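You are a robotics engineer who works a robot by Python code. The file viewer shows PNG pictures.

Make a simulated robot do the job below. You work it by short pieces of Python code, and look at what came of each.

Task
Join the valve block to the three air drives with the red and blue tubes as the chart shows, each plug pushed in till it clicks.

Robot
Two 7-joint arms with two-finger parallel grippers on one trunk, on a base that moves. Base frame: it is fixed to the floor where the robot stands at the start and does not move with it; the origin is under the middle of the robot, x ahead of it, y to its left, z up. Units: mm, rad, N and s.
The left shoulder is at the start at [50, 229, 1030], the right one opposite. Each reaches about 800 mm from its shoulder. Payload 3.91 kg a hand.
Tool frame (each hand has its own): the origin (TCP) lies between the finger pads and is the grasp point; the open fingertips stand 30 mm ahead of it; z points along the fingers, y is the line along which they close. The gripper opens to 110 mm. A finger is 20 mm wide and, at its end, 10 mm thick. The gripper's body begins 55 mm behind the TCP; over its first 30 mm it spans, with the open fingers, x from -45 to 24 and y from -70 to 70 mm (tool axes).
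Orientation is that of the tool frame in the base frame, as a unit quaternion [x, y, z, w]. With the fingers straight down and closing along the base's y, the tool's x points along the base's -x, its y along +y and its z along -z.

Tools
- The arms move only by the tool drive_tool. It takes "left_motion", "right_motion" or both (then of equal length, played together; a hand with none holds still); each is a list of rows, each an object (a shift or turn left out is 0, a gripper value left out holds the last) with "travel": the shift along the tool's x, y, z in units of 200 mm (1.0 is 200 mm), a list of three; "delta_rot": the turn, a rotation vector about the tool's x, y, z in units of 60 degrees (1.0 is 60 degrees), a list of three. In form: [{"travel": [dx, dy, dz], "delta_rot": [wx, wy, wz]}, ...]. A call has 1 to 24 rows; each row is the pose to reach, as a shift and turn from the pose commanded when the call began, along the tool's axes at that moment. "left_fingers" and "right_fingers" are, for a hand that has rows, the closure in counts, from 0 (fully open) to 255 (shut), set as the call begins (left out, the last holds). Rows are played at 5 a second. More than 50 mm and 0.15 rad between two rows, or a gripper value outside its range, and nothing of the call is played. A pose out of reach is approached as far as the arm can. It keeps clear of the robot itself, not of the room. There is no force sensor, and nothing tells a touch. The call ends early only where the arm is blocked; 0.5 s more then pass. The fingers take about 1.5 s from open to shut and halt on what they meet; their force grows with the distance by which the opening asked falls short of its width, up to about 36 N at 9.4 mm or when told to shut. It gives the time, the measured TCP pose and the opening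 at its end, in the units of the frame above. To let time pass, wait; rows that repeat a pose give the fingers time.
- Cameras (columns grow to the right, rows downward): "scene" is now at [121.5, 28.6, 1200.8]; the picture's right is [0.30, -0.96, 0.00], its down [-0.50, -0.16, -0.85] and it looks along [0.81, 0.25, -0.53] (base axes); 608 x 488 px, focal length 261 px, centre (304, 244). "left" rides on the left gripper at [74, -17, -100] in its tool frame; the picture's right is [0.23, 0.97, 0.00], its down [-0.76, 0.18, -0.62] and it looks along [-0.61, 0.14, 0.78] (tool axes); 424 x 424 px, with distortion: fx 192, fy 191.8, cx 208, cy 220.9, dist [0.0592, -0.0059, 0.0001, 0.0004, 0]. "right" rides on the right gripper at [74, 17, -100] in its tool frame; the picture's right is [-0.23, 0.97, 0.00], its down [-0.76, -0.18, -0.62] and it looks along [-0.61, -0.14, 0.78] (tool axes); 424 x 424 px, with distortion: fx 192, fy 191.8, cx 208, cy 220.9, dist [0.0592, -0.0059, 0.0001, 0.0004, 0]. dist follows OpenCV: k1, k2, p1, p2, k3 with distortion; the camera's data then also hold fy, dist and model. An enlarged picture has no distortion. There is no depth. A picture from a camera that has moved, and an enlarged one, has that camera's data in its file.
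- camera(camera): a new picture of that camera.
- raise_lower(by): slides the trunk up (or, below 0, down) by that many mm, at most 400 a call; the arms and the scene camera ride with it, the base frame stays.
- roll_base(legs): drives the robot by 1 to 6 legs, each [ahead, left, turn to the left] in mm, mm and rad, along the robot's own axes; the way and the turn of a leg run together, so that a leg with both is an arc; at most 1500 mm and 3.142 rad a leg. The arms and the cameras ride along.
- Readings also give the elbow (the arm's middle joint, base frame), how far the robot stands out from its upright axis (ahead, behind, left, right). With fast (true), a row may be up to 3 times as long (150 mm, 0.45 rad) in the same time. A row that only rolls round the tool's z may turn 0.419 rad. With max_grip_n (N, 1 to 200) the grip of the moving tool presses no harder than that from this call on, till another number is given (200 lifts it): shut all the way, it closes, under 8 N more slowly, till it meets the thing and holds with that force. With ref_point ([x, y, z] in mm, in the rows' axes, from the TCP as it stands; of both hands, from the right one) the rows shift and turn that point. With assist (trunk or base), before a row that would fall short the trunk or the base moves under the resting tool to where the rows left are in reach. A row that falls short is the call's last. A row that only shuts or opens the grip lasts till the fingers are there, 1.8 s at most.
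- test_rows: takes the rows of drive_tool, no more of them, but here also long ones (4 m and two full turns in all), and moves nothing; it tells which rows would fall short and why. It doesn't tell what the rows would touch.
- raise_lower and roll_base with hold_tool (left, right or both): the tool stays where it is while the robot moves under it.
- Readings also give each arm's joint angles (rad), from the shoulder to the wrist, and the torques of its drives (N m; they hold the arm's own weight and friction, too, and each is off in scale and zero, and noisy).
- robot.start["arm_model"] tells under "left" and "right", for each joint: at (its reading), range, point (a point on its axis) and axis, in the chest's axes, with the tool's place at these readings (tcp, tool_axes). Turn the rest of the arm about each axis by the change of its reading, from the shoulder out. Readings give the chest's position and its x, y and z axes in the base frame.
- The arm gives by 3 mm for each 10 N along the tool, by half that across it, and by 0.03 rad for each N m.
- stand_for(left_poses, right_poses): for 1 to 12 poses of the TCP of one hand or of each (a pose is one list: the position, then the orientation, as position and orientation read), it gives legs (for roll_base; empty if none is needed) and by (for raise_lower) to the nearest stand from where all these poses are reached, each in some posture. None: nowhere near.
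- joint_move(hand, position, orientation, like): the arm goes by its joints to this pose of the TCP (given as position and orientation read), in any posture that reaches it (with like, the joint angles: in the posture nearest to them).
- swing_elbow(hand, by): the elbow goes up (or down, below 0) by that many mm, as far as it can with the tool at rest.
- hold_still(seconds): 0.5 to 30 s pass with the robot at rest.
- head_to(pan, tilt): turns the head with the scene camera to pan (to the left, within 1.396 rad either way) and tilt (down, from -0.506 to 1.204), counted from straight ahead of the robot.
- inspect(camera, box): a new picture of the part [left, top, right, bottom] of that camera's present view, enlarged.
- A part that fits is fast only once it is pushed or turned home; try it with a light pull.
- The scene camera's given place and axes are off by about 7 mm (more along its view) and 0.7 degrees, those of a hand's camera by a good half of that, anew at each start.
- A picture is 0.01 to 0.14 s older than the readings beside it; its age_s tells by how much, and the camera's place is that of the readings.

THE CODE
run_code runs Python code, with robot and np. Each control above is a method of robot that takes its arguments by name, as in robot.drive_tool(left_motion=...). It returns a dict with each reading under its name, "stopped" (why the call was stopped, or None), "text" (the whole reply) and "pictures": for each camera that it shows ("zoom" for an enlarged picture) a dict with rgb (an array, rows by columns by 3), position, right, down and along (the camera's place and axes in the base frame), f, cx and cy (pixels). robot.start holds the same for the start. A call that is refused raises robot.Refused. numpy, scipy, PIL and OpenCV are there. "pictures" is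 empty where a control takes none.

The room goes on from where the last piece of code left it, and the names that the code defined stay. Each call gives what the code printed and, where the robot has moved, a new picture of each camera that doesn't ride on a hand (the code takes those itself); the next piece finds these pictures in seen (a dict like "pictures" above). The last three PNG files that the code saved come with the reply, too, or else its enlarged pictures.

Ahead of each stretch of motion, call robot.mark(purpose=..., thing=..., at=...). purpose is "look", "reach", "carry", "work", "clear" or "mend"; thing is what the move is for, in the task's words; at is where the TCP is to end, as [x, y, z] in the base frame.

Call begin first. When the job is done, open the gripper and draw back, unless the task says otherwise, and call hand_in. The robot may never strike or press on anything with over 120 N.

Request:
begin()

```text
The code runs in /workdir/runs/start0.
time: 0.0
left_position: [459.3, 339.4, 1140.3]
left_orientation: [-0.001, 1.0, 0.0, 0.0]
left_width: 109.6
left_joint angles: [-0.503, 2.459, 0.761, 1.239, 2.283, -1.826, 0.316]
left_joint torques: [11.84, 5.58, 4.39, -3.68, 0.02, 0.0, -0.03]
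left_elbow: [182.2, 411.5, 1241.9]
right_position: [407.4, -90.7, 1155.4]
right_orientation: [-0.001, 1.0, 0.0, 0.0]
right_width: 110.0
right_joint angles: [2.215, 0.391, -1.445, 1.381, -1.007, 2.011, -1.983]
right_joint torques: [11.72, -1.22, 5.68, -1.46, 0.01, -0.1, 0.11]
right_elbow: [284.0, -326.6, 1210.4]
trunk travel left (down, up): [-250.0, 253.0]
robot x, y, heading: [-0.9, -2.9, -0.001]
stands out: [505.0, 295.0, 486.0, 394.0]
chest position: [0.5, 0.4, 1029.4]
chest axes: [[1.0, 0.0, 0.0], [0.0, 1.0, 0.0], [0.0, 0.0, 1.0]]
head pan, tilt: [0.3, 0.555]
at 0 s; pictures: scene
```

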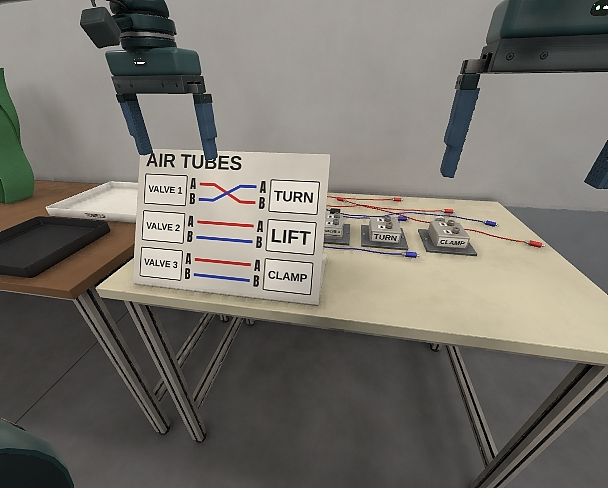

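```python
import json
from PIL import Image
print({k:v for k,v in robot.start.items() if k not in('pictures','text')})
print(robot.start.get('text'))
def save(p,name,scale=1):
    im=Image.fromarray(p['rgb'])
    if scale!=1: im=im.resize((int(im.width*scale),int(im.height*scale)),Image.LANCZOS)
    im.save(name)
r=robot.inspect(camera='scene',box=[120,140,340,320]); save(r['pictures']['zoom'],'z1.png')
print({k:v for k,v in r['pictures']['zoom'].items() if k!='rgb'}, r['pictures']['zoom']['rgb'].shape)
r=robot.inspect(camera='scene',box=[310,160,560,290]); save(r['pictures']['zoom'],'z2.png')
a=robot.camera(camera='left')['pictures']['left']; b=robot.camera(camera='right')['pictures']['right']
Image.fromarray(np.hstack([a['rgb'],b['rgb']])).resize((1696,848)).save('h.png')
print({k:v for k,v in a.items() if k!='rgb'})
```

```text
{'stopped': None, 'time': 0.0, 'left_position': [459.3, 339.4, 1140.3], 'left_orientation': [-0.001, 1.0, 0.0, 0.0], 'left_width': 109.6, 'left_joint angles': [-0.503, 2.459, 0.761, 1.239, 2.283, -1.826, 0.316], 'left_joint torques': [11.84, 5.58, 4.39, -3.68, 0.02, 0.0, -0.03], 'left_elbow': [182.2, 411.5, 1241.9], 'right_position': [407.4, -90.7, 1155.4], 'right_orientation': [-0.001, 1.0, 0.0, 0.0], 'right_width': 110.0, 'right_joint angles': [2.215, 0.391, -1.445, 1.381, -1.007, 2.011, -1.983], 'right_joint torques': [11.72, -1.22, 5.68, -1.46, 0.01, -0.1, 0.11], 'right_elbow': [284.0, -326.6, 1210.4], 'trunk travel left (down, up)': [-250.0, 253.0], 'robot x, y, heading': [-0.9, -2.9, -0.001], 'stands out': [505.0, 295.0, 486.0, 394.0], 'chest position': [0.5, 0.4, 1029.4], 'chest axes': [[1.0, 0.0, 0.0], [0.0, 1.0, 0.0], [0.0, 0.0, 1.0]], 'head pan, tilt': [0.3, 0.555], 'arm_model': {'left': {'at': [-0.50283, 2.45882, 0.76149, 1.23849, 2.28219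, -1.82579, 0.3166], 'range': [[-1.15192, 2.96706], [-0.40143, 2.56563], [-2.56563, 2.56563], [0.03491, 2.51327], [-2.86234, 2.86234], [-2.00713, 2.00713], [-3.00197, 3.00197]], 'point': [[50.0, 164.6, 0.0], [50.0, 229.0, 0.0], [84.8, 287.7, 63.2], [182.8, 413.9, 211.4], [272.6, 400.5, 248.3], [460.3, 339.3, 299.8], [460.3, 339.3, 244.8]], 'axis': [[0.0, -1.0, 0.0], [0.8762, 0.0, -0.4819], [-0.3739, -0.631, -0.6798], [0.3845, 0.5615, -0.7327], [-0.9198, 0.3001, -0.2527], [-0.3101, -0.9507, -0.0003], [-0.0005, -0.0002, 1.0]], 'slides': [False, False, False, False, False, False, False], 'tcp': [460.4, 339.3, 109.8], 'tool_axes': [[-1.0, -0.0013, -0.0005], [-0.0013, 1.0, 0.0002], [0.0005, 0.0002, -1.0]]}, 'right': {'at': [2.2143, 0.39095, -1.44583, 1.38108, -1.00758, 2.00992, -1.98322], 'range': [[-1.15192, 2.96706], [-0.40143, 2.56563], [-2.56563, 2.56563], [0.03491, 2.51327], [-2.86234, 2.86234], [-2.00713, 2.00713], [-3.00197, 3.00197]], 'point': [[50.0, -164.6, 0.0], [50.0, -229.0, 0.0], [118.8, -264.4, 51.6], [283.9, -328.8, 178.5], [332.4, -260.2, 229.0], [406.5, -91.1, 315.7], [406.5, -91.0, 260.7]], 'axis': [[0.0, -1.0, 0.0], [0.5999, 0.0, -0.8], [0.7397, -0.3811, 0.5547], [-0.6332, -0.1152, 0.7653], [0.3632, 0.829, 0.4253], [-0.916, 0.4012, 0.0002], [-0.0001, 0.0002, -1.0]], 'slides': [False, False, False, False, False, False, False], 'tcp': [406.5, -91.0, 125.7], 'tool_axes': [[-1.0, 0.0004, 0.0001], [0.0004, 1.0, 0.0002], [-0.0001, 0.0002, -1.0]]}}}
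time: 0.0
left_position: [459.3, 339.4, 1140.3]
left_orientation: [-0.001, 1.0, 0.0, 0.0]
left_width: 109.6
left_joint angles: [-0.503, 2.459, 0.761, 1.239, 2.283, -1.826, 0.316]
left_joint torques: [11.84, 5.58, 4.39, -3.68, 0.02, 0.0, -0.03]
left_elbow: [182.2, 411.5, 1241.9]
right_position: [407.4, -90.7, 1155.4]
right_orientation: [-0.001, 1.0, 0.0, 0.0]
right_width: 110.0
right_joint angles: [2.215, 0.391, -1.445, 1.381, -1.007, 2.011, -1.983]
right_joint torques: [11.72, -1.22, 5.68, -1.46, 0.01, -0.1, 0.11]
right_elbow: [284.0, -326.6, 1210.4]
trunk travel left (down, up): [-250.0, 253.0]
robot x, y, heading: [-0.9, -2.9, -0.001]
stands out: [505.0, 295.0, 486.0, 394.0]
chest position: [0.5, 0.4, 1029.4]
chest axes: [[1.0, 0.0, 0.0], [0.0, 1.0, 0.0], [0.0, 0.0, 1.0]]
head pan, tilt: [0.3, 0.555]
{'position': array([ 121.5,   28.6, 1200.8]), 'right': array([ 0.2964, -0.9551,  0.    ]), 'down': array([-0.5036, -0.1563, -0.8497]), 'along': array([ 0.8115,  0.2518, -0.5273]), 'f': 708.0, 'cx': 504.6, 'cy': 282.0, 'age_s': 0.045} (488, 608, 3)
{'position': array([ 387.3,  322.8, 1238.9]), 'right': array([-2.296e-01,  9.733e-01,  5.000e-04]), 'down': array([0.7602, 0.179 , 0.6245]), 'along': array([ 0.6077,  0.1438, -0.781 ]), 'f': 192.0, 'cx': 208.0, 'cy': 220.9, 'fy': 191.8, 'dist': array([ 0.0592, -0.0059,  0.0001,  0.0004,  0.    ]), 'model': 'radial', 'age_s': 0.036}
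at 0 s; pictures: z1.png, z2.png, h.png
```

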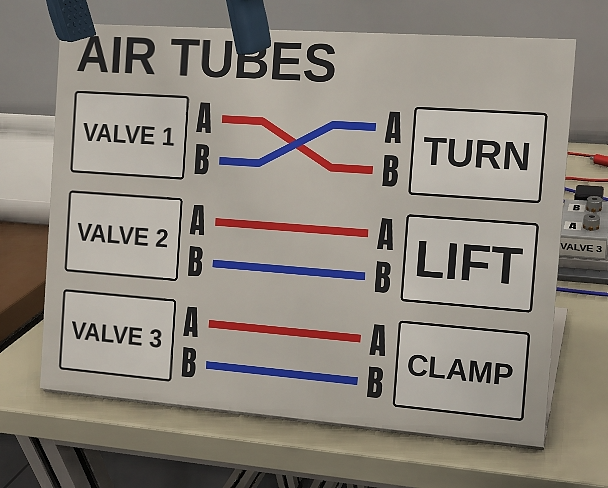

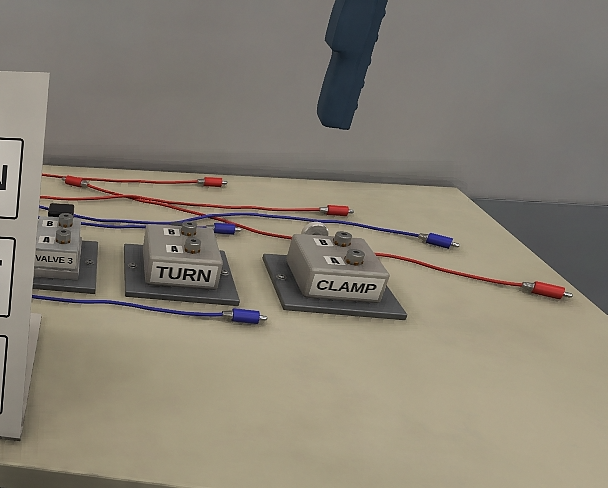

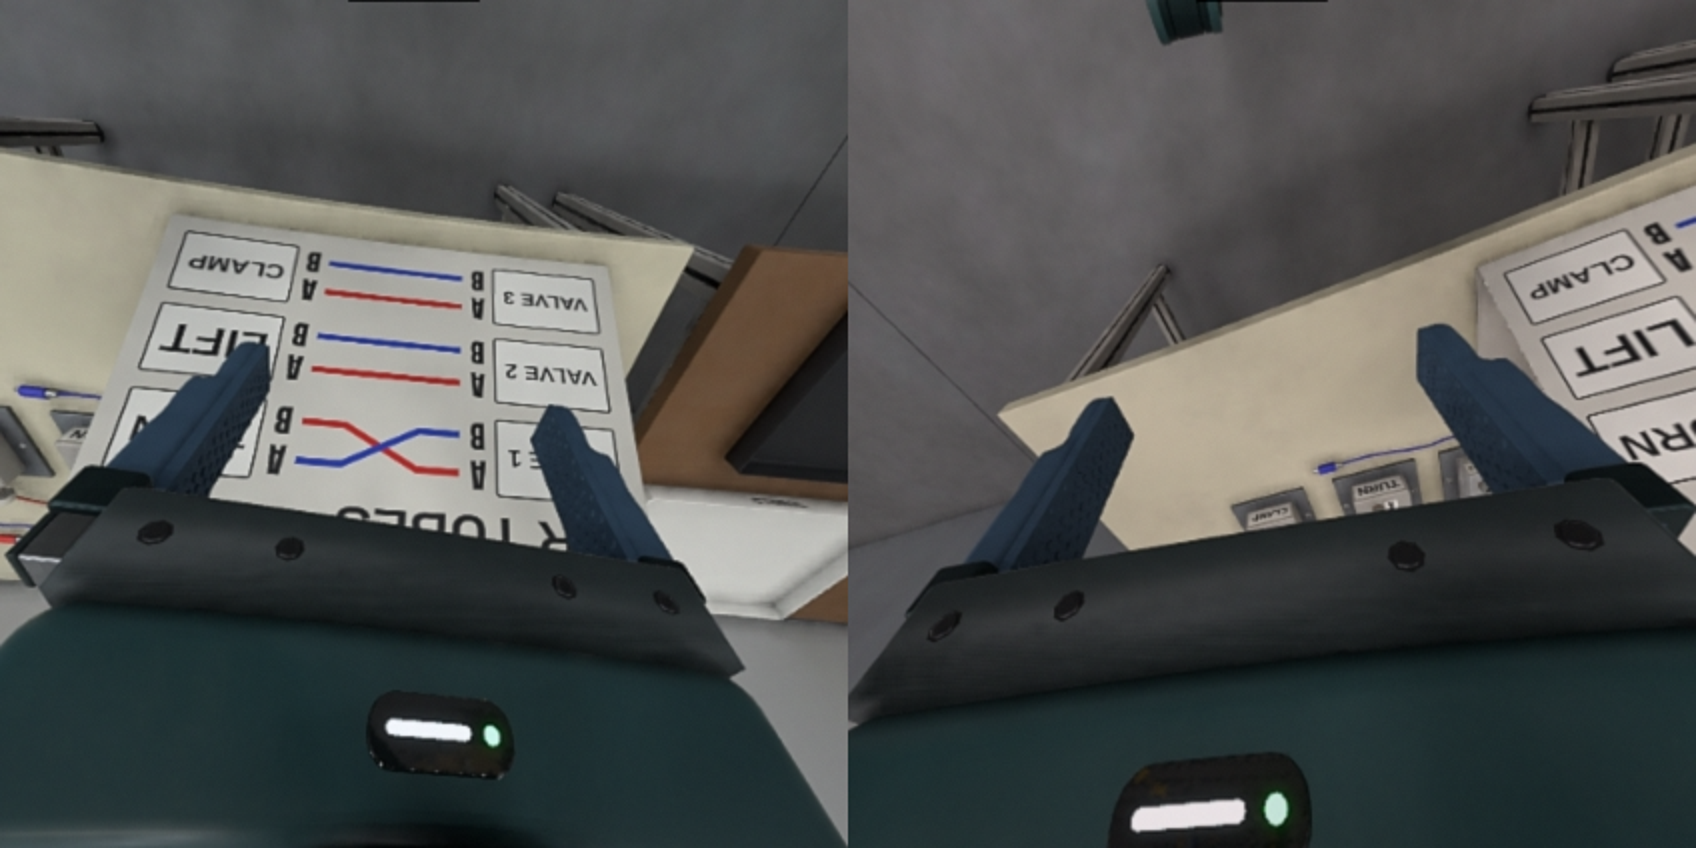

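```python
import cv2
from scipy.spatial.transform import Rotation as Rot
np.set_printoptions(precision=1,suppress=True,linewidth=150)
def ray(p,u,v):
    if 'dist' in p and p.get('dist') is not None and np.any(np.array(p['dist'])!=0):
        K=np.array([[p['f'],0,p['cx']],[0,p.get('fy',p['f']),p['cy']],[0,0,1.]])
        x,y=cv2.undistortPoints(np.array([[[u,v]]],float),K,np.array(p['dist'],float))[0,0]
    else:
        x=(u-p['cx'])/p['f']; y=(v-p['cy'])/p.get('fy',p['f'])
    d=x*np.array(p['right'])+y*np.array(p['down'])+np.array(p['along'])
    return np.array(p['position'],float), d/np.linalg.norm(d)
def onz(p,u,v,z):
    o,d=ray(p,u,v); return o+d*(z-o[2])/d[2]
def tri(*obs):
    A=np.zeros((3,3));b=np.zeros(3);rs=[]
    for p,u,v in obs:
        o,d=ray(p,u,v);M=np.eye(3)-np.outer(d,d);A+=M;b+=M@o;rs.append((o,M))
    X=np.linalg.solve(A,b)
    return X,[round(float(np.linalg.norm(M@(X-o))),1) for o,M in rs]
def proj(p,X):
    X=np.atleast_2d(np.array(X,float))-np.array(p['position'])
    c=np.stack([X@np.array(p['right']),X@np.array(p['down']),X@np.array(p['along'])],1)
    x=c[:,0]/c[:,2];y=c[:,1]/c[:,2]
    if p.get('dist') is not None:
        k1,k2,p1,p2,k3=p['dist'];r2=x*x+y*y;s=1+k1*r2+k2*r2*r2+k3*r2**3
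        x,y=x*s+2*p1*x*y+p2*(r2+2*x*x),y*s+p1*(r2+2*y*y)+2*p2*x*y
    return np.stack([x*p['f']+p['cx'],y*p.get('fy',p['f'])+p['cy']],1).squeeze()
S0=robot.camera(camera='scene')['pictures']['scene']; L0=a; R0=b
print('table NL',tri((S0,96,289),(L0,693/2,246/2)))
print('chart BL',tri((S0,134,283),(L0,609/2,268/2)))
print('chart BR',tri((S0,319,305),(L0,172/2,216/2),(R0,(1479-848)/2,267/2)))
print('blue plug',tri((S0,411,255),(L0,30/2,391/2),(R0,(1327-848)/2,468/2)))
save(S0,'s.png',2)
```

```text
table NL (array([417.4, 623.1, 793.6]), [1.2, 1.2])
chart BL (array([453. , 547. , 801.8]), [0.2, 0.2])
chart BR (array([500.6, 117.4, 816.2]), [3.9, 4.6, 5.1])
blue plug (array([743. , -70.9, 819.6]), [2.2, 1.3, 1.6])
at 0 s; pictures: s.png
```

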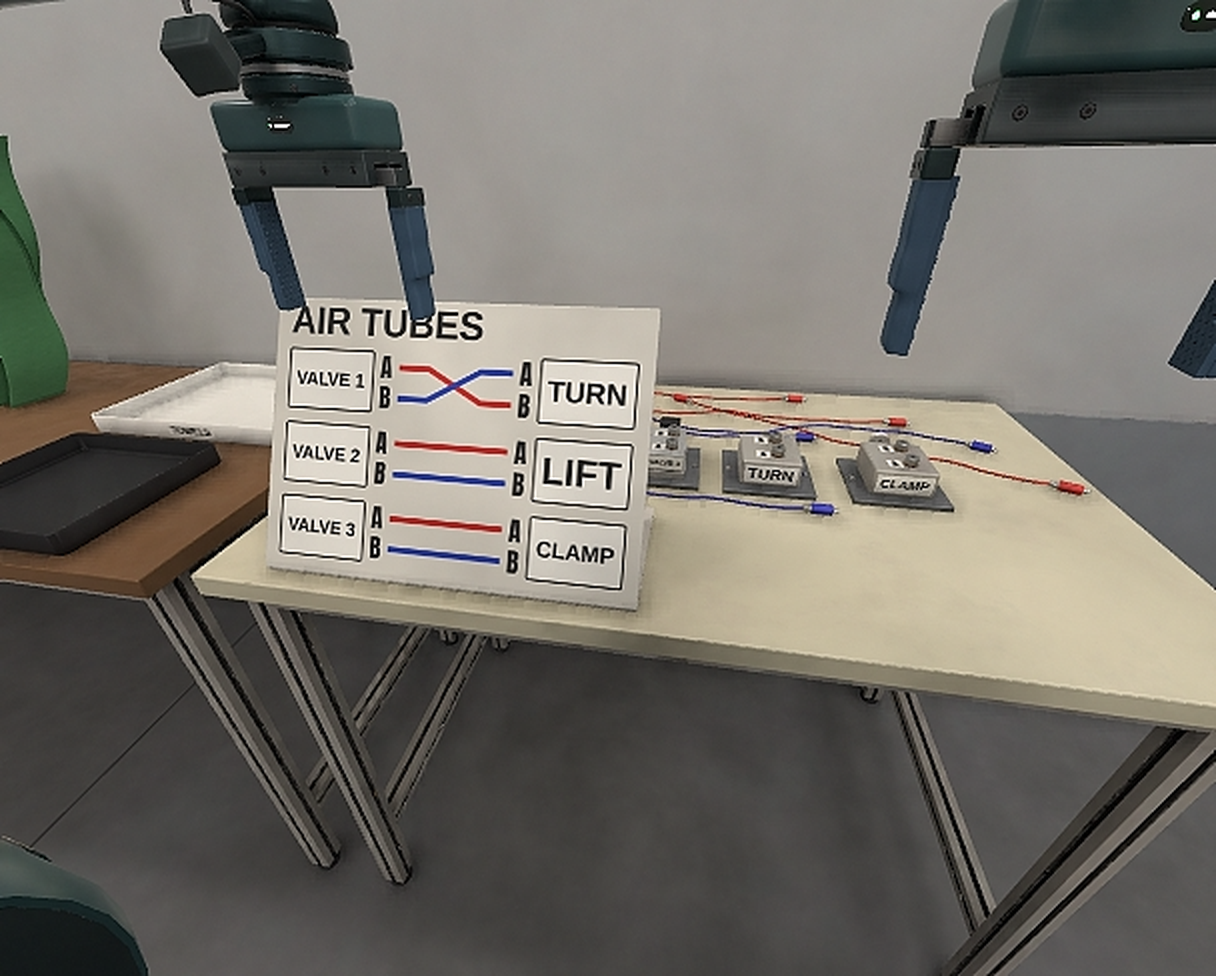

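```python
Z=805
for n,(u,v) in dict(NL=(96,289),nearR=(607,357),farR=(497,201),far=(330,193),edgeR=(607,293),cBL=(134,283),cBR=(319,305),cBack=(326,258),clampFL=(427,251),clampFR=(476,255),clampBL=(419,230),turnFL=(361,245),turnFR=(407,248),turnBL=(361,225),valveFR=(349,244),valveBR=(350,224),blue1=(411,255),red1=(535,244),blue2=(491,223),red2=(449,211),red3=(397,199)).items():
    print(n,onz(S0,u,v,Z))
print('NR',onz(R0,(1000-848)/2,412/2,Z))
print('chart top via ray',[ (z,onz(S0,330,154,z)) for z in (1000,1050,1080,1100)])
print('chart top via ray',[ (z,onz(S0,139,149,z)) for z in (1000,1050,1080,1100)])
```

```text
NL [408.5 607.7 805. ]
nearR [ 536.1 -380.1  805. ]
farR [1259.3 -409.2  805. ]
far [1150.5  233.7  805. ]
edgeR [ 733. -482.  805.]
cBL [450.2 543.  805. ]
cBR [509.2 116.1 805. ]
cBack [680.8 141.2 805. ]
clampFL [ 796.2 -117.   805. ]
clampFR [ 814.2 -241.3  805. ]
clampBL [ 917.7 -103.3  805. ]
turnFL [773.7  60.5 805. ]
turnFR [796.  -64.7 805. ]
turnBL [897.7  75.1 805. ]
valveFR [769.  94. 805.]
valveBR [894.1 110.4 805. ]
blue1 [762.4 -74.2 805. ]
red1 [ 927.5 -416.7  805. ]
blue2 [1039.3 -333.3  805. ]
red2 [1101.6 -215.4  805. ]
red3 [1164.8  -35.3  805. ]
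NR [ 549.4 -499.1  805. ]
chart top via ray [(1000, array([ 990.6,  209. , 1000. ])), (1050, array([ 774.2,  164.1, 1050. ])), (1080, array([ 644.4,  137.1, 1080. ])), (1100, array([ 557.8,  119.1, 1100. ]))]
chart top via ray [(1000, array([ 864.7,  868.3, 1000. ])), (1050, array([ 679.7,  659.2, 1050. ])), (1080, array([ 568.6,  533.8, 1080. ])), (1100, array([ 494.6,  450.1, 1100. ]))]
at 0 s; pictures: none, as the robot has not moved
```

```python
print(onz(S0,510,207,0),onz(S0,600,210,0))
robot.mark(purpose='look',thing='valve block and air drives behind the chart',at=[459,339,1385])
r=robot.raise_lower(by=245)
print(r['text'])
S1=robot.camera(camera='scene')['pictures']['scene']
L1=robot.camera(camera='left')['pictures']['left']; R1=robot.camera(camera='right')['pictures']['right']
Image.fromarray(np.hstack([L1['rgb'][::-1,::-1],R1['rgb'][::-1,::-1]])).resize((1696,848),Image.LANCZOS).save('h.png')
```

```text
[ 3417.1 -1386.8     0. ] [ 3617.7 -2307.6     0. ]
time: 3.6
left_position: [460.1, 339.6, 1383.5]
left_orientation: [-0.001, 1.0, 0.0, 0.0]
left_width: 109.6
left_joint angles: [-0.501, 2.461, 0.759, 1.237, 2.285, -1.826, 0.316]
left_joint torques: [11.72, 5.87, 4.74, -3.88, 0.06, -0.09, -0.05]
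left_elbow: [182.5, 414.9, 1485.5]
right_position: [406.1, -91.0, 1399.7]
right_orientation: [-0.001, 1.0, 0.0, 0.0]
right_width: 110.0
right_joint angles: [2.215, 0.391, -1.445, 1.379, -1.007, 2.011, -1.984]
right_joint torques: [12.15, -1.63, 6.09, -1.83, 0.09, 0.04, 0.06]
right_elbow: [283.0, -330.4, 1452.4]
trunk travel left (down, up): [-495.0, 8.0]
robot x, y, heading: [-0.9, -2.9, -0.001]
stands out: [506.0, 295.0, 485.0, 394.0]
chest position: [0.4, 0.2, 1273.4]
chest axes: [[1.0, 0.0, -0.0002], [0.0, 1.0, 0.0], [0.0002, 0.0, 1.0]]
head pan, tilt: [0.3, 0.555]
at 4 s; pictures: scene, h.png
```

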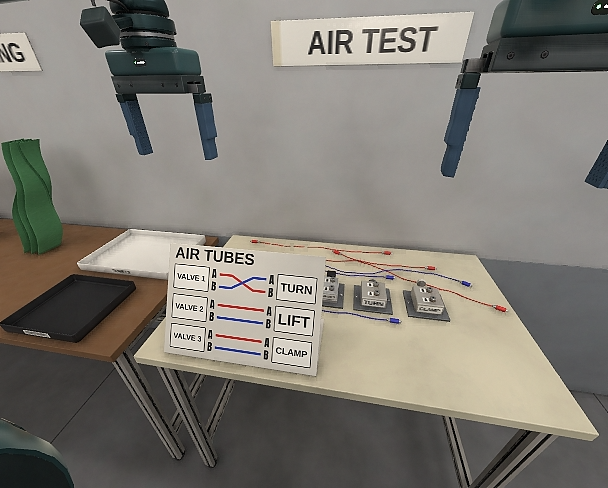

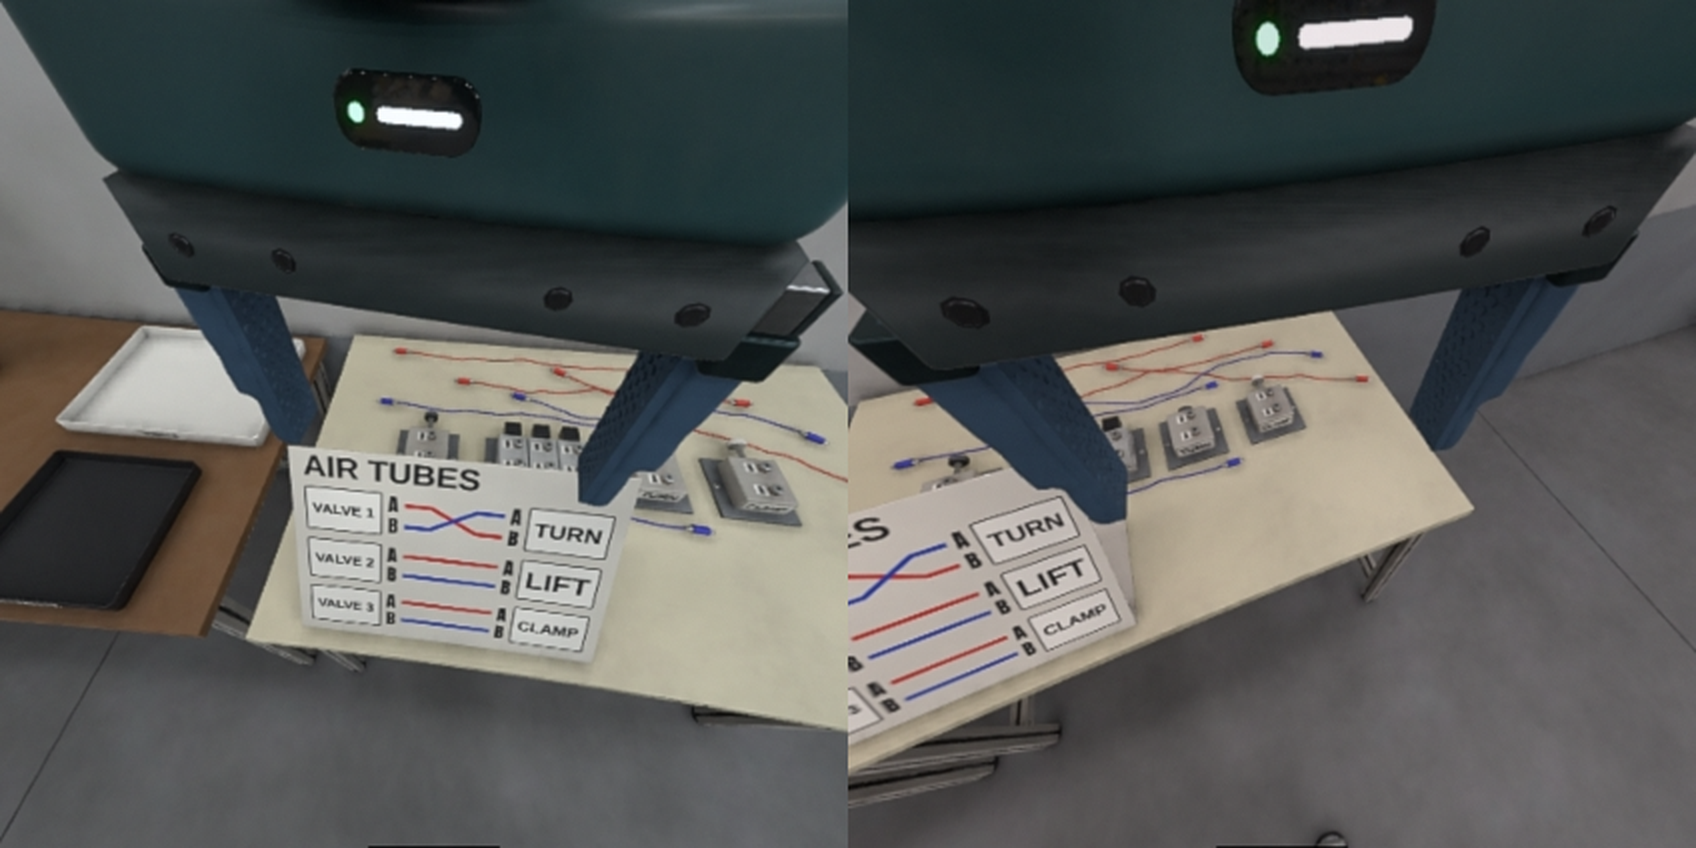

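```python
print('wall foot',onz(S1,580,392,0))
print('farR',tri((S0,497,201),(S1,477,255),(R1,(848-(1333-848))/2-0.5,(848-312)/2-.5)))
print('NL',tri((S0,96,289),(S1,134,356),(L0,693/2,246/2),(L1,(848-246)/2-.5,(848-637)/2-.5)))
print('NR',tri((S1,599,434),(R0,(1000-848)/2,412/2),(R1,(848-(1473-848))/2-.5,(848-508)/2-.5)))
print('FL',tri((S1,233,235),(L1,(848-354)/2-.5,(848-336)/2-.5)))
print('chart TL',tri((S0,139,149),(S1,171,243),(L1,(848-288)/2-.5,(848-447)/2-.5)))
print('chart TR',tri((S0,330,154),(S1,326,257),(L1,(848-640)/2-.5,(848-477)/2-.5)))
def zoom(cam,box,name=None,flip=False,scale=1):
    p=robot.inspect(camera=cam,box=[int(round(x)) for x in box])['pictures']['zoom']
    if name:
        im=Image.fromarray(p['rgb'][::-1,::-1] if flip else p['rgb'])
        if scale!=1: im=im.resize((int(im.width*scale),int(im.height*scale)),Image.LANCZOS)
        im.save(name)
    return p
zl=zoom('left',[120,170,250,270],'z1.png',True,2)
zs=zoom('scene',[230,215,530,345],'z2.png',False,2)
```

```text
wall foot [ 1323.2 -1183.2     0. ]
farR (array([1122.4, -376.2,  858.3]), [19.9, 15.7, 29.5])
NL (array([417.3, 619.6, 794.1]), [3.1, 2.4, 2.0, 3.7])
NR (array([ 544.7, -487.2,  819.5]), [3.4, 2.2, 3.3])
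FL (array([1097.9,  699.8,  797.1]), [3.0, 3.0])
chart TL (array([ 595.4,  556.7, 1072.4]), [5.0, 2.2, 5.3])
chart TR (array([ 651.2,  136.5, 1077. ]), [2.5, 3.7, 2.4])
at 4 s; pictures: z1.png, z2.png
```

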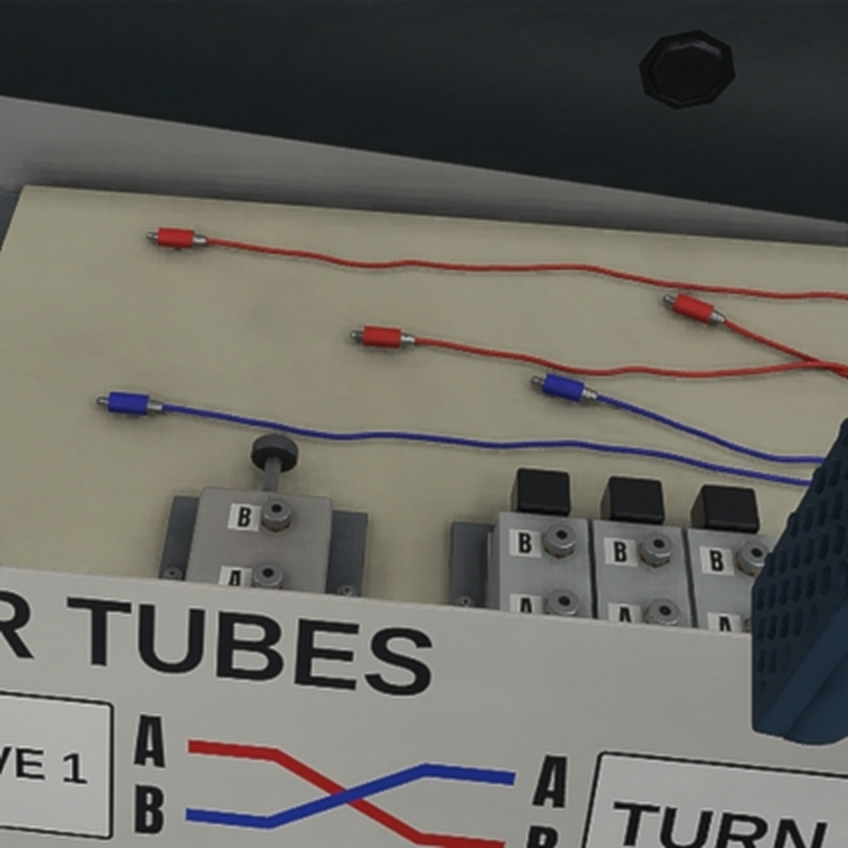

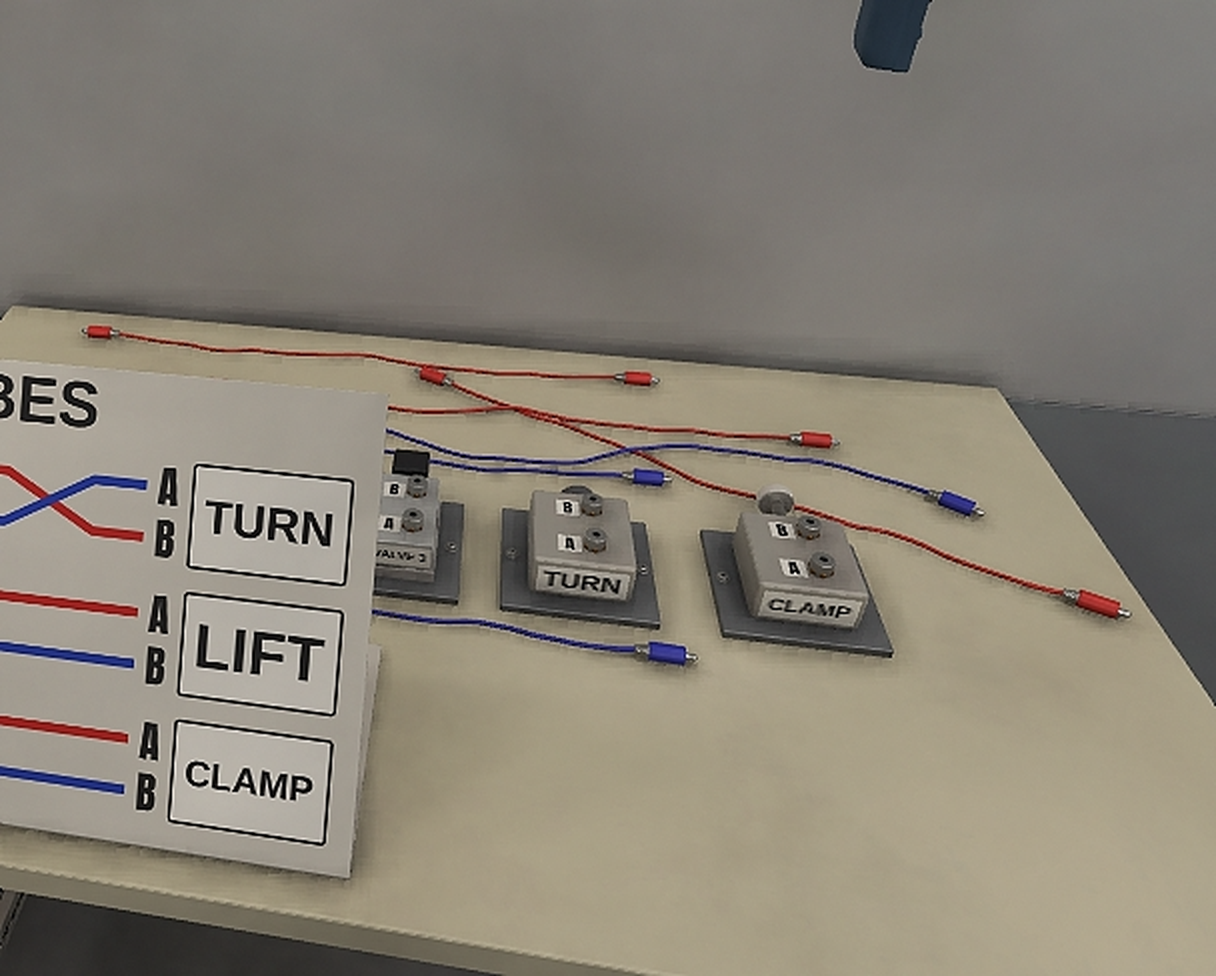

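```python
robot.mark(purpose='look',thing='room for the base at the table',at=[460,340,1384])
r=robot.head_to(pan=0.0,tilt=1.2)
S2=robot.camera(camera='scene')['pictures']['scene']
print({k:v for k,v in S2.items() if k!='rgb'})
save(S2,'s.png',2)
```

```text
{'position': array([  88.2,    0. , 1392.9]), 'right': array([ 0., -1.,  0.]), 'down': array([-0.9, -0. , -0.4]), 'along': array([ 0.4,  0. , -0.9]), 'f': 261.1, 'cx': 304.0, 'cy': 244.0, 'age_s': 0.044}
at 5 s; pictures: scene, s.png
```

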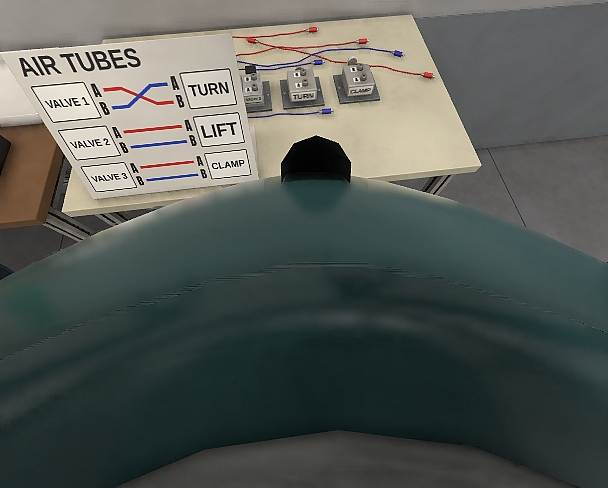

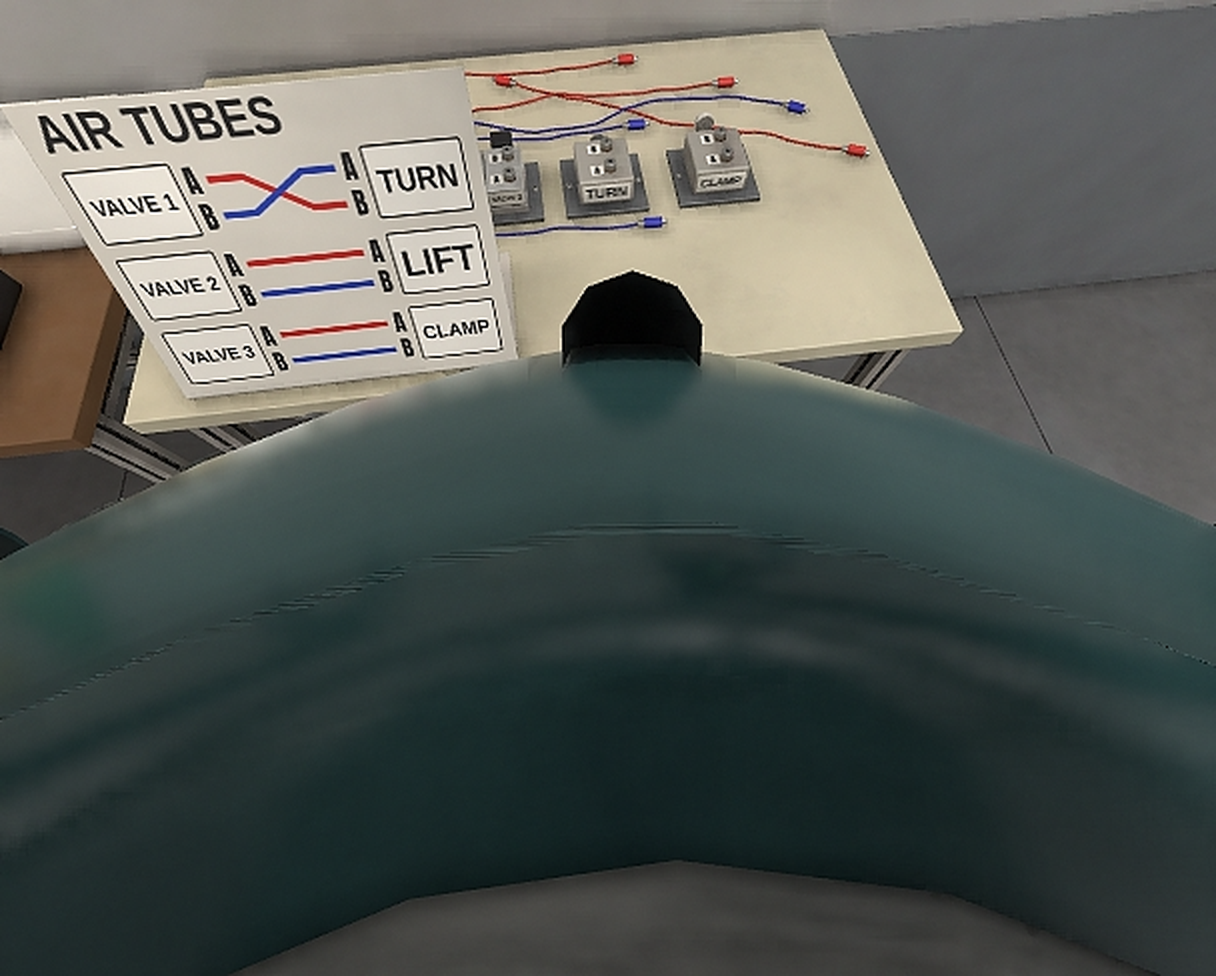

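```python
AM=robot.start['arm_model']
def rotm(a,t):
    a=np.array(a,float);a/=np.linalg.norm(a);K=np.array([[0,-a[2],a[1]],[a[2],0,-a[0]],[-a[1],a[0],0]])
    return np.eye(3)+np.sin(t)*K+(1-np.cos(t))*K@K
def fk(h,q,full=False):
    m=AM[h];R=np.eye(3);t=np.zeros(3);P=[];A=[]
    for i in range(7):
        p=np.array(m['point'][i]);a=np.array(m['axis'][i])
        P.append(R@p+t);A.append(R@a)
        Ri=rotm(a,q[i]-m['at'][i]);t=R@(p-Ri@p)+t;R=R@Ri
    tcp=R@np.array(m['tcp'])+t;Rt=R@np.array(m['tool_axes']).T
    return (tcp,Rt,np.array(P),np.array(A)) if full else (tcp,Rt)
np.set_printoptions(precision=2,suppress=True,linewidth=150)
for h in('left','right'):
    t,R,P,A=fk(h,np.zeros(7),True);print(h,t,'\n',R,'\n',np.hstack([P,A]))
print(tri((R0,169,12),(R1,(848-(1330-848))/2,(848-842)/2)))
print([onz(R0,169,20,z) for z in(0,100,200,300)])
z=zoom('right',[140,0,230,90],'z1.png',False,1)
```

```text
left [  49.93  229.02 -800.  ] 
 [[-1.  0. -0.]
 [ 0.  1. -0.]
 [ 0. -0. -1.]] 
 [[  50.    164.6     0.      0.     -1.      0.  ]
 [  50.    229.      0.      1.      0.     -0.  ]
 [  50.04  228.98  -93.01   -0.      0.      1.  ]
 [  70.04  229.01 -310.02    0.     -1.      0.  ]
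 [  50.04  229.04 -405.97    0.      0.      1.  ]
 [  49.96  229.07 -610.     -0.     -1.      0.  ]
 [  49.92  229.05 -665.      0.      0.      1.  ]]
right [  49.87 -229.02 -799.98] 
 [[-1.  0. -0.]
 [ 0.  1.  0.]
 [ 0.  0. -1.]] 
 [[  50.   -164.6     0.      0.     -1.      0.  ]
 [  50.   -229.      0.     -1.      0.      0.  ]
 [  50.   -228.96  -93.     -0.     -0.     -1.  ]
 [  69.95 -228.95 -310.05    0.     -1.     -0.  ]
 [  49.93 -228.98 -406.01   -0.      0.     -1.  ]
 [  49.96 -228.96 -609.98   -0.     -1.     -0.  ]
 [  49.87 -228.99 -664.98   -0.      0.     -1.  ]]
(array([ 291.34,  -90.46, 1119.93]), [20.8, 20.8])
[array([ 159.76, -210.51,    0.  ]), array([ 173.57, -199.58,  100.  ]), array([ 187.39, -188.66,  200.  ]), array([ 201.21, -177.73,  300.  ])]
at 5 s; pictures: z1.png
```

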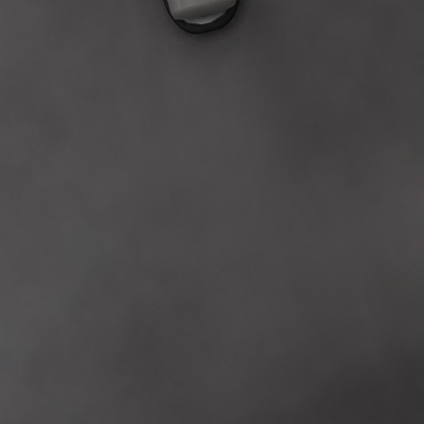

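```python
np.set_printoptions(precision=4,suppress=True,linewidth=150)
def camR(p): return np.stack([p['right'],p['down'],p['along']],1)
MOUNT={}
for h,p in(('left',L0),('right',R0)):
    t,R=fk(h,np.array(AM[h]['at']));t=t+np.array([0,0,1030.])
    print(h,R.T@(p['position']-t),'\n',R.T@camR(p))
for p in (L0,L1,R0,R1,S0,S1,S2): print(p['position'],p['along'],p['f'])
np.set_printoptions(precision=1,suppress=True,linewidth=150)
# zl: 424px picture shown flipped at 2x
def zf(x,y,s=2,n=424): return (n-1-(x+.5)/s+.5, n-1-(y+.5)/s+.5)
for n,(x,y),z in [('red3L',(176,237),812),('red2L',(382,336),812),('red1L',(693,307),812),('blue2L',(564,388),812),('blue3L',(128,403),812),('LIFT B',(276,513),865),('LIFT A',(268,575),865),('V1B',(562,539),865),('V1A',(564,602),865),('V2B',(657,547),865),('V2A',(665,611),865),('farL',(24,185),805)]:
    print(n,onz(zl,*zf(x,y),z))
for n,(x,y),z in [('red3L',(98,331),812),('red1L',(432,375),812),('red3R',(636,378),812),('red2R',(816,439),812),('blue3R',(648,477),812),('blue2R',(958,502),812),('red1R',(1098,603),812),('blue1R',(667,654),812),('V3B',(417,484),865),('V3A',(412,517),865),('TB',(592,501),865),('TA',(596,536),865),('CB',(810,524),865),('CA',(824,561),865),('farR',(997,388),805),('farL',(13,307),805)]:
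    print(n,onz(zs,x/2,y/2,z))
```

```text
left [ 73.0719 -16.3851 -99.1399] 
 [[ 0.2283 -0.7607 -0.6075]
 [ 0.9736  0.1781  0.1429]
 [-0.0004 -0.6241  0.7813]]
right [  73.1172   17.791  -100.9891] 
 [[-0.2274 -0.7614 -0.6071]
 [ 0.9738 -0.1777 -0.142 ]
 [ 0.0003 -0.6235  0.7818]]
[ 387.3  322.8 1238.9] [ 0.6077  0.1438 -0.781 ] 192.0
[ 387.9  321.3 1482.7] [ 0.6062  0.1424 -0.7824] 192.0
[ 333.4  -73.2 1256.7] [ 0.607  -0.1421 -0.7819] 192.0
[ 332.5  -74.9 1500.6] [ 0.6074 -0.1411 -0.7818] 192.0
[ 121.5   28.6 1200.8] [ 0.8115  0.2518 -0.5273] 261.1
[ 121.7   28.7 1444.7] [ 0.8114  0.2518 -0.5275] 261.1
[  88.2    0.  1392.9] [ 0.3632  0.0004 -0.9317] 261.1
red3L [1061.4  556.7  812. ]
red2L [996.9 385.3 812. ]
red1L [1076.6  169.7  812. ]
blue2L [977.9 254.3 812. ]
blue3L [896.4 543.6 812. ]
LIFT B [796.1 416.2 865. ]
LIFT A [753.8 411.  865. ]
V1B [816.3 250.6 865. ]
V1A [774.5 245.7 865. ]
V2B [823.3 196.7 865. ]
V2A [781.6 190.4 865. ]
farL [1098.5  694.5  805. ]
red3L [1048.9  560.2  812. ]
red1L [1072.7  174.7  812. ]
red3R [1131.9  -35.8  812. ]
red2R [1072.5 -209.8  812. ]
blue3R [962.1 -53.1 812. ]
blue2R [1008.7 -324.   812. ]
red1R [ 903.5 -406.4  812. ]
blue1R [744.4 -73.3 812. ]
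V3B [823.5 141.9 865. ]
V3A [780.8 137.1 865. ]
TB [845.1  -2.4 865. ]
TA [802.1  -8.6 865. ]
CB [ 868.4 -173.8  865. ]
CA [ 825.6 -180.2  865. ]
farR [1237.7 -406.5  805. ]
farL [1079.4  689.6  805. ]
at 5 s; pictures: none, as the robot has not moved
```

```python
import warnings; warnings.filterwarnings('ignore')
TH=np.radians(6.8); TO=np.array([547.,-492,0]); RT=rotm([0,0,1],TH)
def T2B(p): return RT@np.array(p,float)+TO
def B2T(p): return (np.array(p,float)-TO)@RT
U,W,ZZ=RT.T
LIM=np.array(AM['left']['range']); R0T=np.diag([-1.,1,-1])
Rx=lambda t:rotm([1,0,0],t);Ry=lambda t:rotm([0,1,0],t);Rz=lambda t:rotm([0,0,1],t)
def wrap(a): return (a+np.pi)%(2*np.pi)-np.pi
def ik(h,p,R,psi):
    """chest frame; psi: elbow swivel, 0 = elbow down, + = outwards, pi = up"""
    s=1 if h=='left' else -1
    S=np.array([50,229.*s,0]);Wp=p-190*R[:,2];v=Wp-S;d=np.linalg.norm(v)
    a=np.hypot(20,310);b=np.hypot(20,300)
    c=(d*d-a*a-b*b)/(2*a*b)
    if abs(c)>1: return []
    q4=np.arccos(c)+np.arctan2(20,310)+np.arctan2(20,300)
    e=np.array([20,0,-310.]);w0=e+Ry(-q4)@np.array([-20,0,-300.])
    n0=w0/d;m0=e-(e@n0)*n0;m0/=np.linalg.norm(m0)
    n=v/d;m=np.array([0,0,-1.]);m=m-(m@n)*n;m/=np.linalg.norm(m);m=rotm(n,s*psi)@m
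    Ru=np.stack([n,m,np.cross(n,m)],1)@np.stack([n0,m0,np.cross(n0,m0)],1).T
    y,x,z=Rot.from_matrix(Ru).as_euler('YXZ')
    Rw=(Ru@Ry(-q4)).T@R@R0T.T
    a5,a6,a7=Rot.from_matrix(Rw).as_euler('ZYZ')
    out=[]
    for (y_,x_,z_) in((y,x,z),(y+np.pi,np.pi-x,z+np.pi)):
        for (b5,b6,b7) in((a5,a6,a7),(a5+np.pi,-a6,a7+np.pi)):
            q=wrap(np.array([-y_,s*x_,s*z_,q4,s*b5,-b6,s*b7]))
            out.append(q)
    return out
def margin(q): return min((q-LIM[:,0]).min(),(LIM[:,1]-q).min())
def pickR(d,alpha):
    d=np.array(d,float);d[2]=0;d/=np.linalg.norm(d);Zv=np.array([0,0,1.])
    z=np.cos(alpha)*d-np.sin(alpha)*Zv;x=np.sin(alpha)*d+np.cos(alpha)*Zv
    return np.stack([x,np.cross(z,x),z],1)
def insR(h,alpha):
    h=np.array(h,float);h[2]=0;h/=np.linalg.norm(h);Zv=np.array([0,0,1.])
    z=np.sin(alpha)*h-np.cos(alpha)*Zv;x=-np.sin(alpha)*Zv-np.cos(alpha)*h
    return np.stack([x,np.cross(z,x),z],1)
np.set_printoptions(precision=2,suppress=True,linewidth=150)
for h in('left','right'):
    q=np.array(AM[h]['at']);t,R=fk(h,q)
    best=min(((np.abs(s_-q).max(),psi) for psi in np.arange(-3.1,3.2,.02) for s_ in ik(h,t,R,psi)))
    print(h,best)
def toChest(stand,pT,RTool):
    u,w,yaw,zc=stand;Rc=Rz(yaw)
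    return Rc.T@(np.array(pT,float)-np.array([u,w,zc])),Rc.T@RTool
al=np.radians(45)
def show(h,stand,pT,R,psis=(0.5,1,1.5,2,2.5)):
    p,Rc=toChest(stand,np.array(pT)-25*R[:,2],R)
    for psi in psis:
        for q in ik(h,p,Rc,psi):
            if margin(q)>0:
                P=fk(h,q,True)[2];E=Rz(stand[2])@P[3]+np.array([stand[0],stand[1],stand[3]])
                print('  psi',psi,q,'m %.2f'%margin(q),'elbow',E.round())
st=(-170,450,0,1200)
for n,h,p,R in[('pick b1R','right',(245,393,812),pickR([0,-1,0],al)),('ins CB','right',(355,277,885),insR([0,1,0],al)),('ins V3B','right',(355,596,885),insR([0,1,0],al)),('ins V1B L','left',(355,706,885),insR([0,-1,0],al)),('pick L','left',(260,700,812),pickR([0,1,0],al))]:
    print(n);show(h,st,p,R)
```

```text
left (np.float64(0.010538296619822196), np.float64(2.0200000000000045))
right (np.float64(0.008155676847170445), np.float64(1.7000000000000042))
pick b1R
  psi 1.5 [ 1.15 -0.12 -1.81  1.09  1.07 -1.99 -0.26] m 0.02 elbow [ 157.  278. 1071.]
  psi 1.5 [ 1.15 -0.12 -1.81  1.09 -2.07  1.99  2.88] m 0.02 elbow [ 157.  278. 1071.]
  psi 2 [ 1.38 -0.23 -2.2   1.09  1.52 -1.74 -0.19] m 0.17 elbow [ 171.  307. 1132.]
  psi 2 [ 1.38 -0.23 -2.2   1.09 -1.62  1.74  2.96] m 0.05 elbow [ 171.  307. 1132.]
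ins CB
  psi 0.5 [ 0.62  0.41 -0.25  1.29  1.27 -1.68 -1.31] m 0.33 elbow [ 61. 102. 977.]
  psi 0.5 [ 0.62  0.41 -0.25  1.29 -1.87  1.68  1.83] m 0.33 elbow [ 61. 102. 977.]
  psi 1 [ 0.78  0.67 -0.73  1.29  1.67 -1.38 -1.28] m 0.63 elbow [  67.   39. 1031.]
  psi 1 [ 0.78  0.67 -0.73  1.29 -1.47  1.38  1.86] m 0.63 elbow [  67.   39. 1031.]
  psi 1.5 [ 1.12  0.82 -1.38  1.29  2.1  -1.09 -1.38] m 0.76 elbow [  86.    9. 1105.]
  psi 1.5 [ 1.12  0.82 -1.38  1.29 -1.04  1.09  1.76] m 0.92 elbow [  86.    9. 1105.]
  psi 2 [ 1.54  0.77 -2.08  1.29  2.65 -0.88 -1.65] m 0.21 elbow [ 115.   18. 1183.]
  psi 2 [ 1.54  0.77 -2.08  1.29 -0.49  0.88  1.5 ] m 0.49 elbow [ 115.   18. 1183.]
ins V3B
  psi 0.5 [ 0.84 -0.09 -0.74  1.04  1.1  -1.24 -0.94] m 0.31 elbow [ 118.  262. 1005.]
  psi 0.5 [ 0.84 -0.09 -0.74  1.04 -2.04  1.24  2.2 ] m 0.31 elbow [ 118.  262. 1005.]
  psi 1 [ 1.03  0.05 -1.18  1.04  1.5  -1.   -0.86] m 0.45 elbow [ 151.  224. 1048.]
  psi 1 [ 1.03  0.05 -1.18  1.04 -1.64  1.    2.28] m 0.45 elbow [ 151.  224. 1048.]
  psi 1.5 [ 1.27  0.09 -1.63  1.04  1.97 -0.75 -0.92] m 0.49 elbow [ 177.  213. 1108.]
  psi 1.5 [ 1.27  0.09 -1.63  1.04 -1.17  0.75  2.22] m 0.49 elbow [ 177.  213. 1108.]
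  psi 2 [ 1.51  0.02 -2.08  1.04  2.62 -0.56 -1.19] m 0.24 elbow [ 189.  232. 1170.]
  psi 2 [ 1.51  0.02 -2.08  1.04 -0.52  0.56  1.95] m 0.42 elbow [ 189.  232. 1170.]
  psi 2.5 [ 1.69 -0.14 -2.51  1.04 -2.82 -0.54 -1.67] m 0.04 elbow [ 185.  276. 1219.]
  psi 2.5 [ 1.69 -0.14 -2.51  1.04  0.32  0.54  1.48] m 0.05 elbow [ 185.  276. 1219.]
ins V1B L
  psi 0.5 [ 0.64  0.49 -0.13  1.15  1.29 -1.78 -1.48] m 0.23 elbow [ 60. 823. 992.]
  psi 0.5 [ 0.64  0.49 -0.13  1.15 -1.85  1.78  1.66] m 0.23 elbow [ 60. 823. 992.]
  psi 1 [ 0.76  0.74 -0.63  1.15  1.71 -1.5  -1.46] m 0.50 elbow [  55.  879. 1040.]
  psi 1 [ 0.76  0.74 -0.63  1.15 -1.43  1.5   1.68] m 0.50 elbow [  55.  879. 1040.]
  psi 1.5 [ 1.08  0.9  -1.29  1.15  2.15 -1.25 -1.56] m 0.71 elbow [  67.  909. 1107.]
  psi 1.5 [ 1.08  0.9  -1.29  1.15 -0.99  1.25  1.58] m 0.76 elbow [  67.  909. 1107.]
  psi 2 [ 1.5   0.87 -2.04  1.15  2.66 -1.06 -1.78] m 0.20 elbow [  92.  904. 1176.]
  psi 2 [ 1.5   0.87 -2.04  1.15 -0.48  1.06  1.36] m 0.53 elbow [  92.  904. 1176.]
pick L
  psi 1.5 [ 1.09  0.47 -1.68  1.54  0.83 -1.98 -0.42] m 0.03 elbow [ 133.  800. 1067.]
  psi 1.5 [ 1.09  0.47 -1.68  1.54 -2.31  1.98  2.73] m 0.03 elbow [ 133.  800. 1067.]
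  psi 2 [ 1.44  0.34 -2.19  1.54  1.23 -1.67 -0.23] m 0.33 elbow [ 173.  768. 1150.]
  psi 2 [ 1.44  0.34 -2.19  1.54 -1.91  1.67  2.91] m 0.09 elbow [ 173.  768. 1150.]
at 5 s; pictures: none, as the robot has not moved
```

```python
def dirv(a): return np.array([np.cos(np.radians(a)),np.sin(np.radians(a)),0])
def show2(h,stand,pT,R,psis=(0.8,1.3,1.8,2.3)):
    p,Rc=toChest(stand,np.array(pT)-25*R[:,2],R)
    for psi in psis:
        qs=[q for q in ik(h,p,Rc,psi) if margin(q)>-0.3 and q[1]<1.6]
        if qs:
            q=qs[0];P=fk(h,q,True)[2];E=Rz(stand[2])@P[3]+np.array([stand[0],stand[1],stand[3]])
            print('  psi',psi,q[:4],' | '.join(str(q[4:]) for q in qs),'elbow',E.round())
st=(-150,520,np.radians(40),1080)
al=np.radians(45)
for n,p,R in[('b1R',(245,393,812),pickR(dirv(-95),np.radians(65))),('r1R',(364,43,812),pickR(dirv(-110),al)),('b2R',(478,112,812),pickR(dirv(-115),al)),('r2R',(555,218,812),pickR(dirv(-90),al)),('r3R',(600,384,812),pickR(dirv(-90),al)),('b3R',(464,387,812),pickR(dirv(-90),al)),('ins CB',(355,277,885),insR([0,1,0],al)),('ins TB',(355,450,885),insR([0,1,0],al)),('ins V1B',(355,706,885),insR([0,1,0],al))]:
    print(n);show2('right',st,p,R)
```

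```text
b1R
  psi 1.3 [ 0.22  1.21 -0.42  2.42] [ 1.28 -2.15  0.18] | [-1.86  2.15 -2.96] elbow [253. 185. 969.]
  psi 1.8 [ 1.98  1.35 -2.33  2.42] [ 1.48 -1.69  0.28] | [-1.67  1.69 -2.87] elbow [ 290.  200. 1100.]
r1R
  psi 0.8 [-0.38  0.77  0.9   1.66] [-0.02 -2.15 -1.47] | [3.12 2.15 1.67] elbow [129. 160. 878.]
  psi 1.3 [-0.83  1.    0.9   1.66] [ 0.53 -2.05 -1.06] | [-2.61  2.05  2.09] elbow [127. 103. 966.]
b2R
  psi 0.8 [0.23 0.98 0.3  1.14] [ 0.04 -2.13 -1.26] | [-3.1   2.13  1.88] elbow [247. 214. 920.]
  psi 1.3 [ 0.16  1.24 -0.06  1.14] [ 0.61 -2.04 -0.96] | [-2.54  2.04  2.18] elbow [251. 176. 982.]
  psi 1.8 [ 0.89  1.47 -1.21  1.14] [ 1.1  -1.84 -0.77] | [-2.05  1.84  2.37] elbow [ 266.  171. 1054.]
r2R
  psi 0.8 [ 0.51  0.89 -0.05  1.16] [ 0.   -2.   -1.42] | [-3.14  2.    1.72] elbow [277. 266. 919.]
  psi 1.3 [ 0.68  1.14 -0.61  1.16] [ 0.53 -1.92 -1.13] | [-2.61  1.92  2.01] elbow [290. 229. 981.]
  psi 1.8 [ 1.36  1.26 -1.68  1.16] [ 1.   -1.73 -0.93] | [-2.14  1.73  2.21] elbow [ 306.  227. 1054.]
  psi 2.3 [ 1.95  1.1  -2.65  1.16] [ 1.42 -1.47 -0.83] | [-1.72  1.47  2.31] elbow [ 321.  261. 1118.]
r3R
  psi 0.8 [ 1.11  0.58 -0.6   0.55] [ 0.05 -1.9  -1.22] | [-3.09  1.9   1.92] elbow [327. 411. 977.]
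  psi 1.3 [ 1.24  0.67 -1.15  0.55] [ 0.58 -1.86 -1.09] | [-2.57  1.86  2.05] elbow [ 336.  398. 1004.]
  psi 1.8 [ 1.41  0.68 -1.74  0.55] [ 1.08 -1.76 -0.99] | [-2.06  1.76  2.15] elbow [ 342.  399. 1035.]
  psi 2.3 [ 1.56  0.62 -2.31  0.55] [ 1.57 -1.63 -0.96] | [-1.58  1.63  2.18] elbow [ 343.  414. 1063.]
b3R
  psi 1.3 [ 0.87  0.99 -0.93  1.51] [ 0.77 -2.25 -0.63] | [-2.37  2.25  2.51] elbow [310. 281. 970.]
  psi 1.8 [ 1.5   1.05 -1.85  1.51] [ 1.25 -1.96 -0.42] | [-1.89  1.96  2.72] elbow [ 333.  287. 1063.]
  psi 2.3 [ 1.96  0.84 -2.6   1.51] [ 1.62 -1.62 -0.37] | [-1.52  1.62  2.77] elbow [ 336.  336. 1146.]
ins CB
  psi 0.8 [-0.62  0.74  1.27  1.81] [ 1.8  -1.89 -1.16] | [-1.34  1.89  1.98] elbow [ 87. 129. 900.]
  psi 1.3 [-1.15  0.84  1.34  1.81] [ 2.08 -1.52 -1.31] | [-1.06  1.52  1.83] elbow [ 61.  78. 997.]
ins TB
  psi 0.8 [-0.36  0.79  0.81  2.13] [ 1.63 -1.62 -0.74] | [-1.51  1.62  2.4 ] elbow [138. 162. 880.]
  psi 1.3 [-0.92  1.06  1.01  2.13] [ 1.88 -1.18 -0.83] | [-1.26  1.18  2.32] elbow [136.  97. 989.]
ins V1B
  psi 0.8 [ 0.53  0.74 -0.32  1.98] [ 1.18 -1.36 -0.23] | [-1.96  1.36  2.91] elbow [270. 307. 889.]
  psi 1.3 [ 0.92  1.08 -0.93  1.98] [ 1.4  -0.95 -0.11] | [-1.74  0.95  3.04] elbow [310. 260. 993.]
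  psi 1.8 [ 1.85  1.12 -2.05  1.98] [ 1.65 -0.53 -0.08] | [-1.49  0.53  3.06] elbow [ 323.  265. 1113.]
  psi 2.3 [ 2.34  0.81 -2.74  1.98] [ 2.54 -0.14 -0.72] | [-0.61  0.14  2.42] elbow [ 307.  319. 1219.]
at 5 s; pictures: none, as the robot has not moved
```

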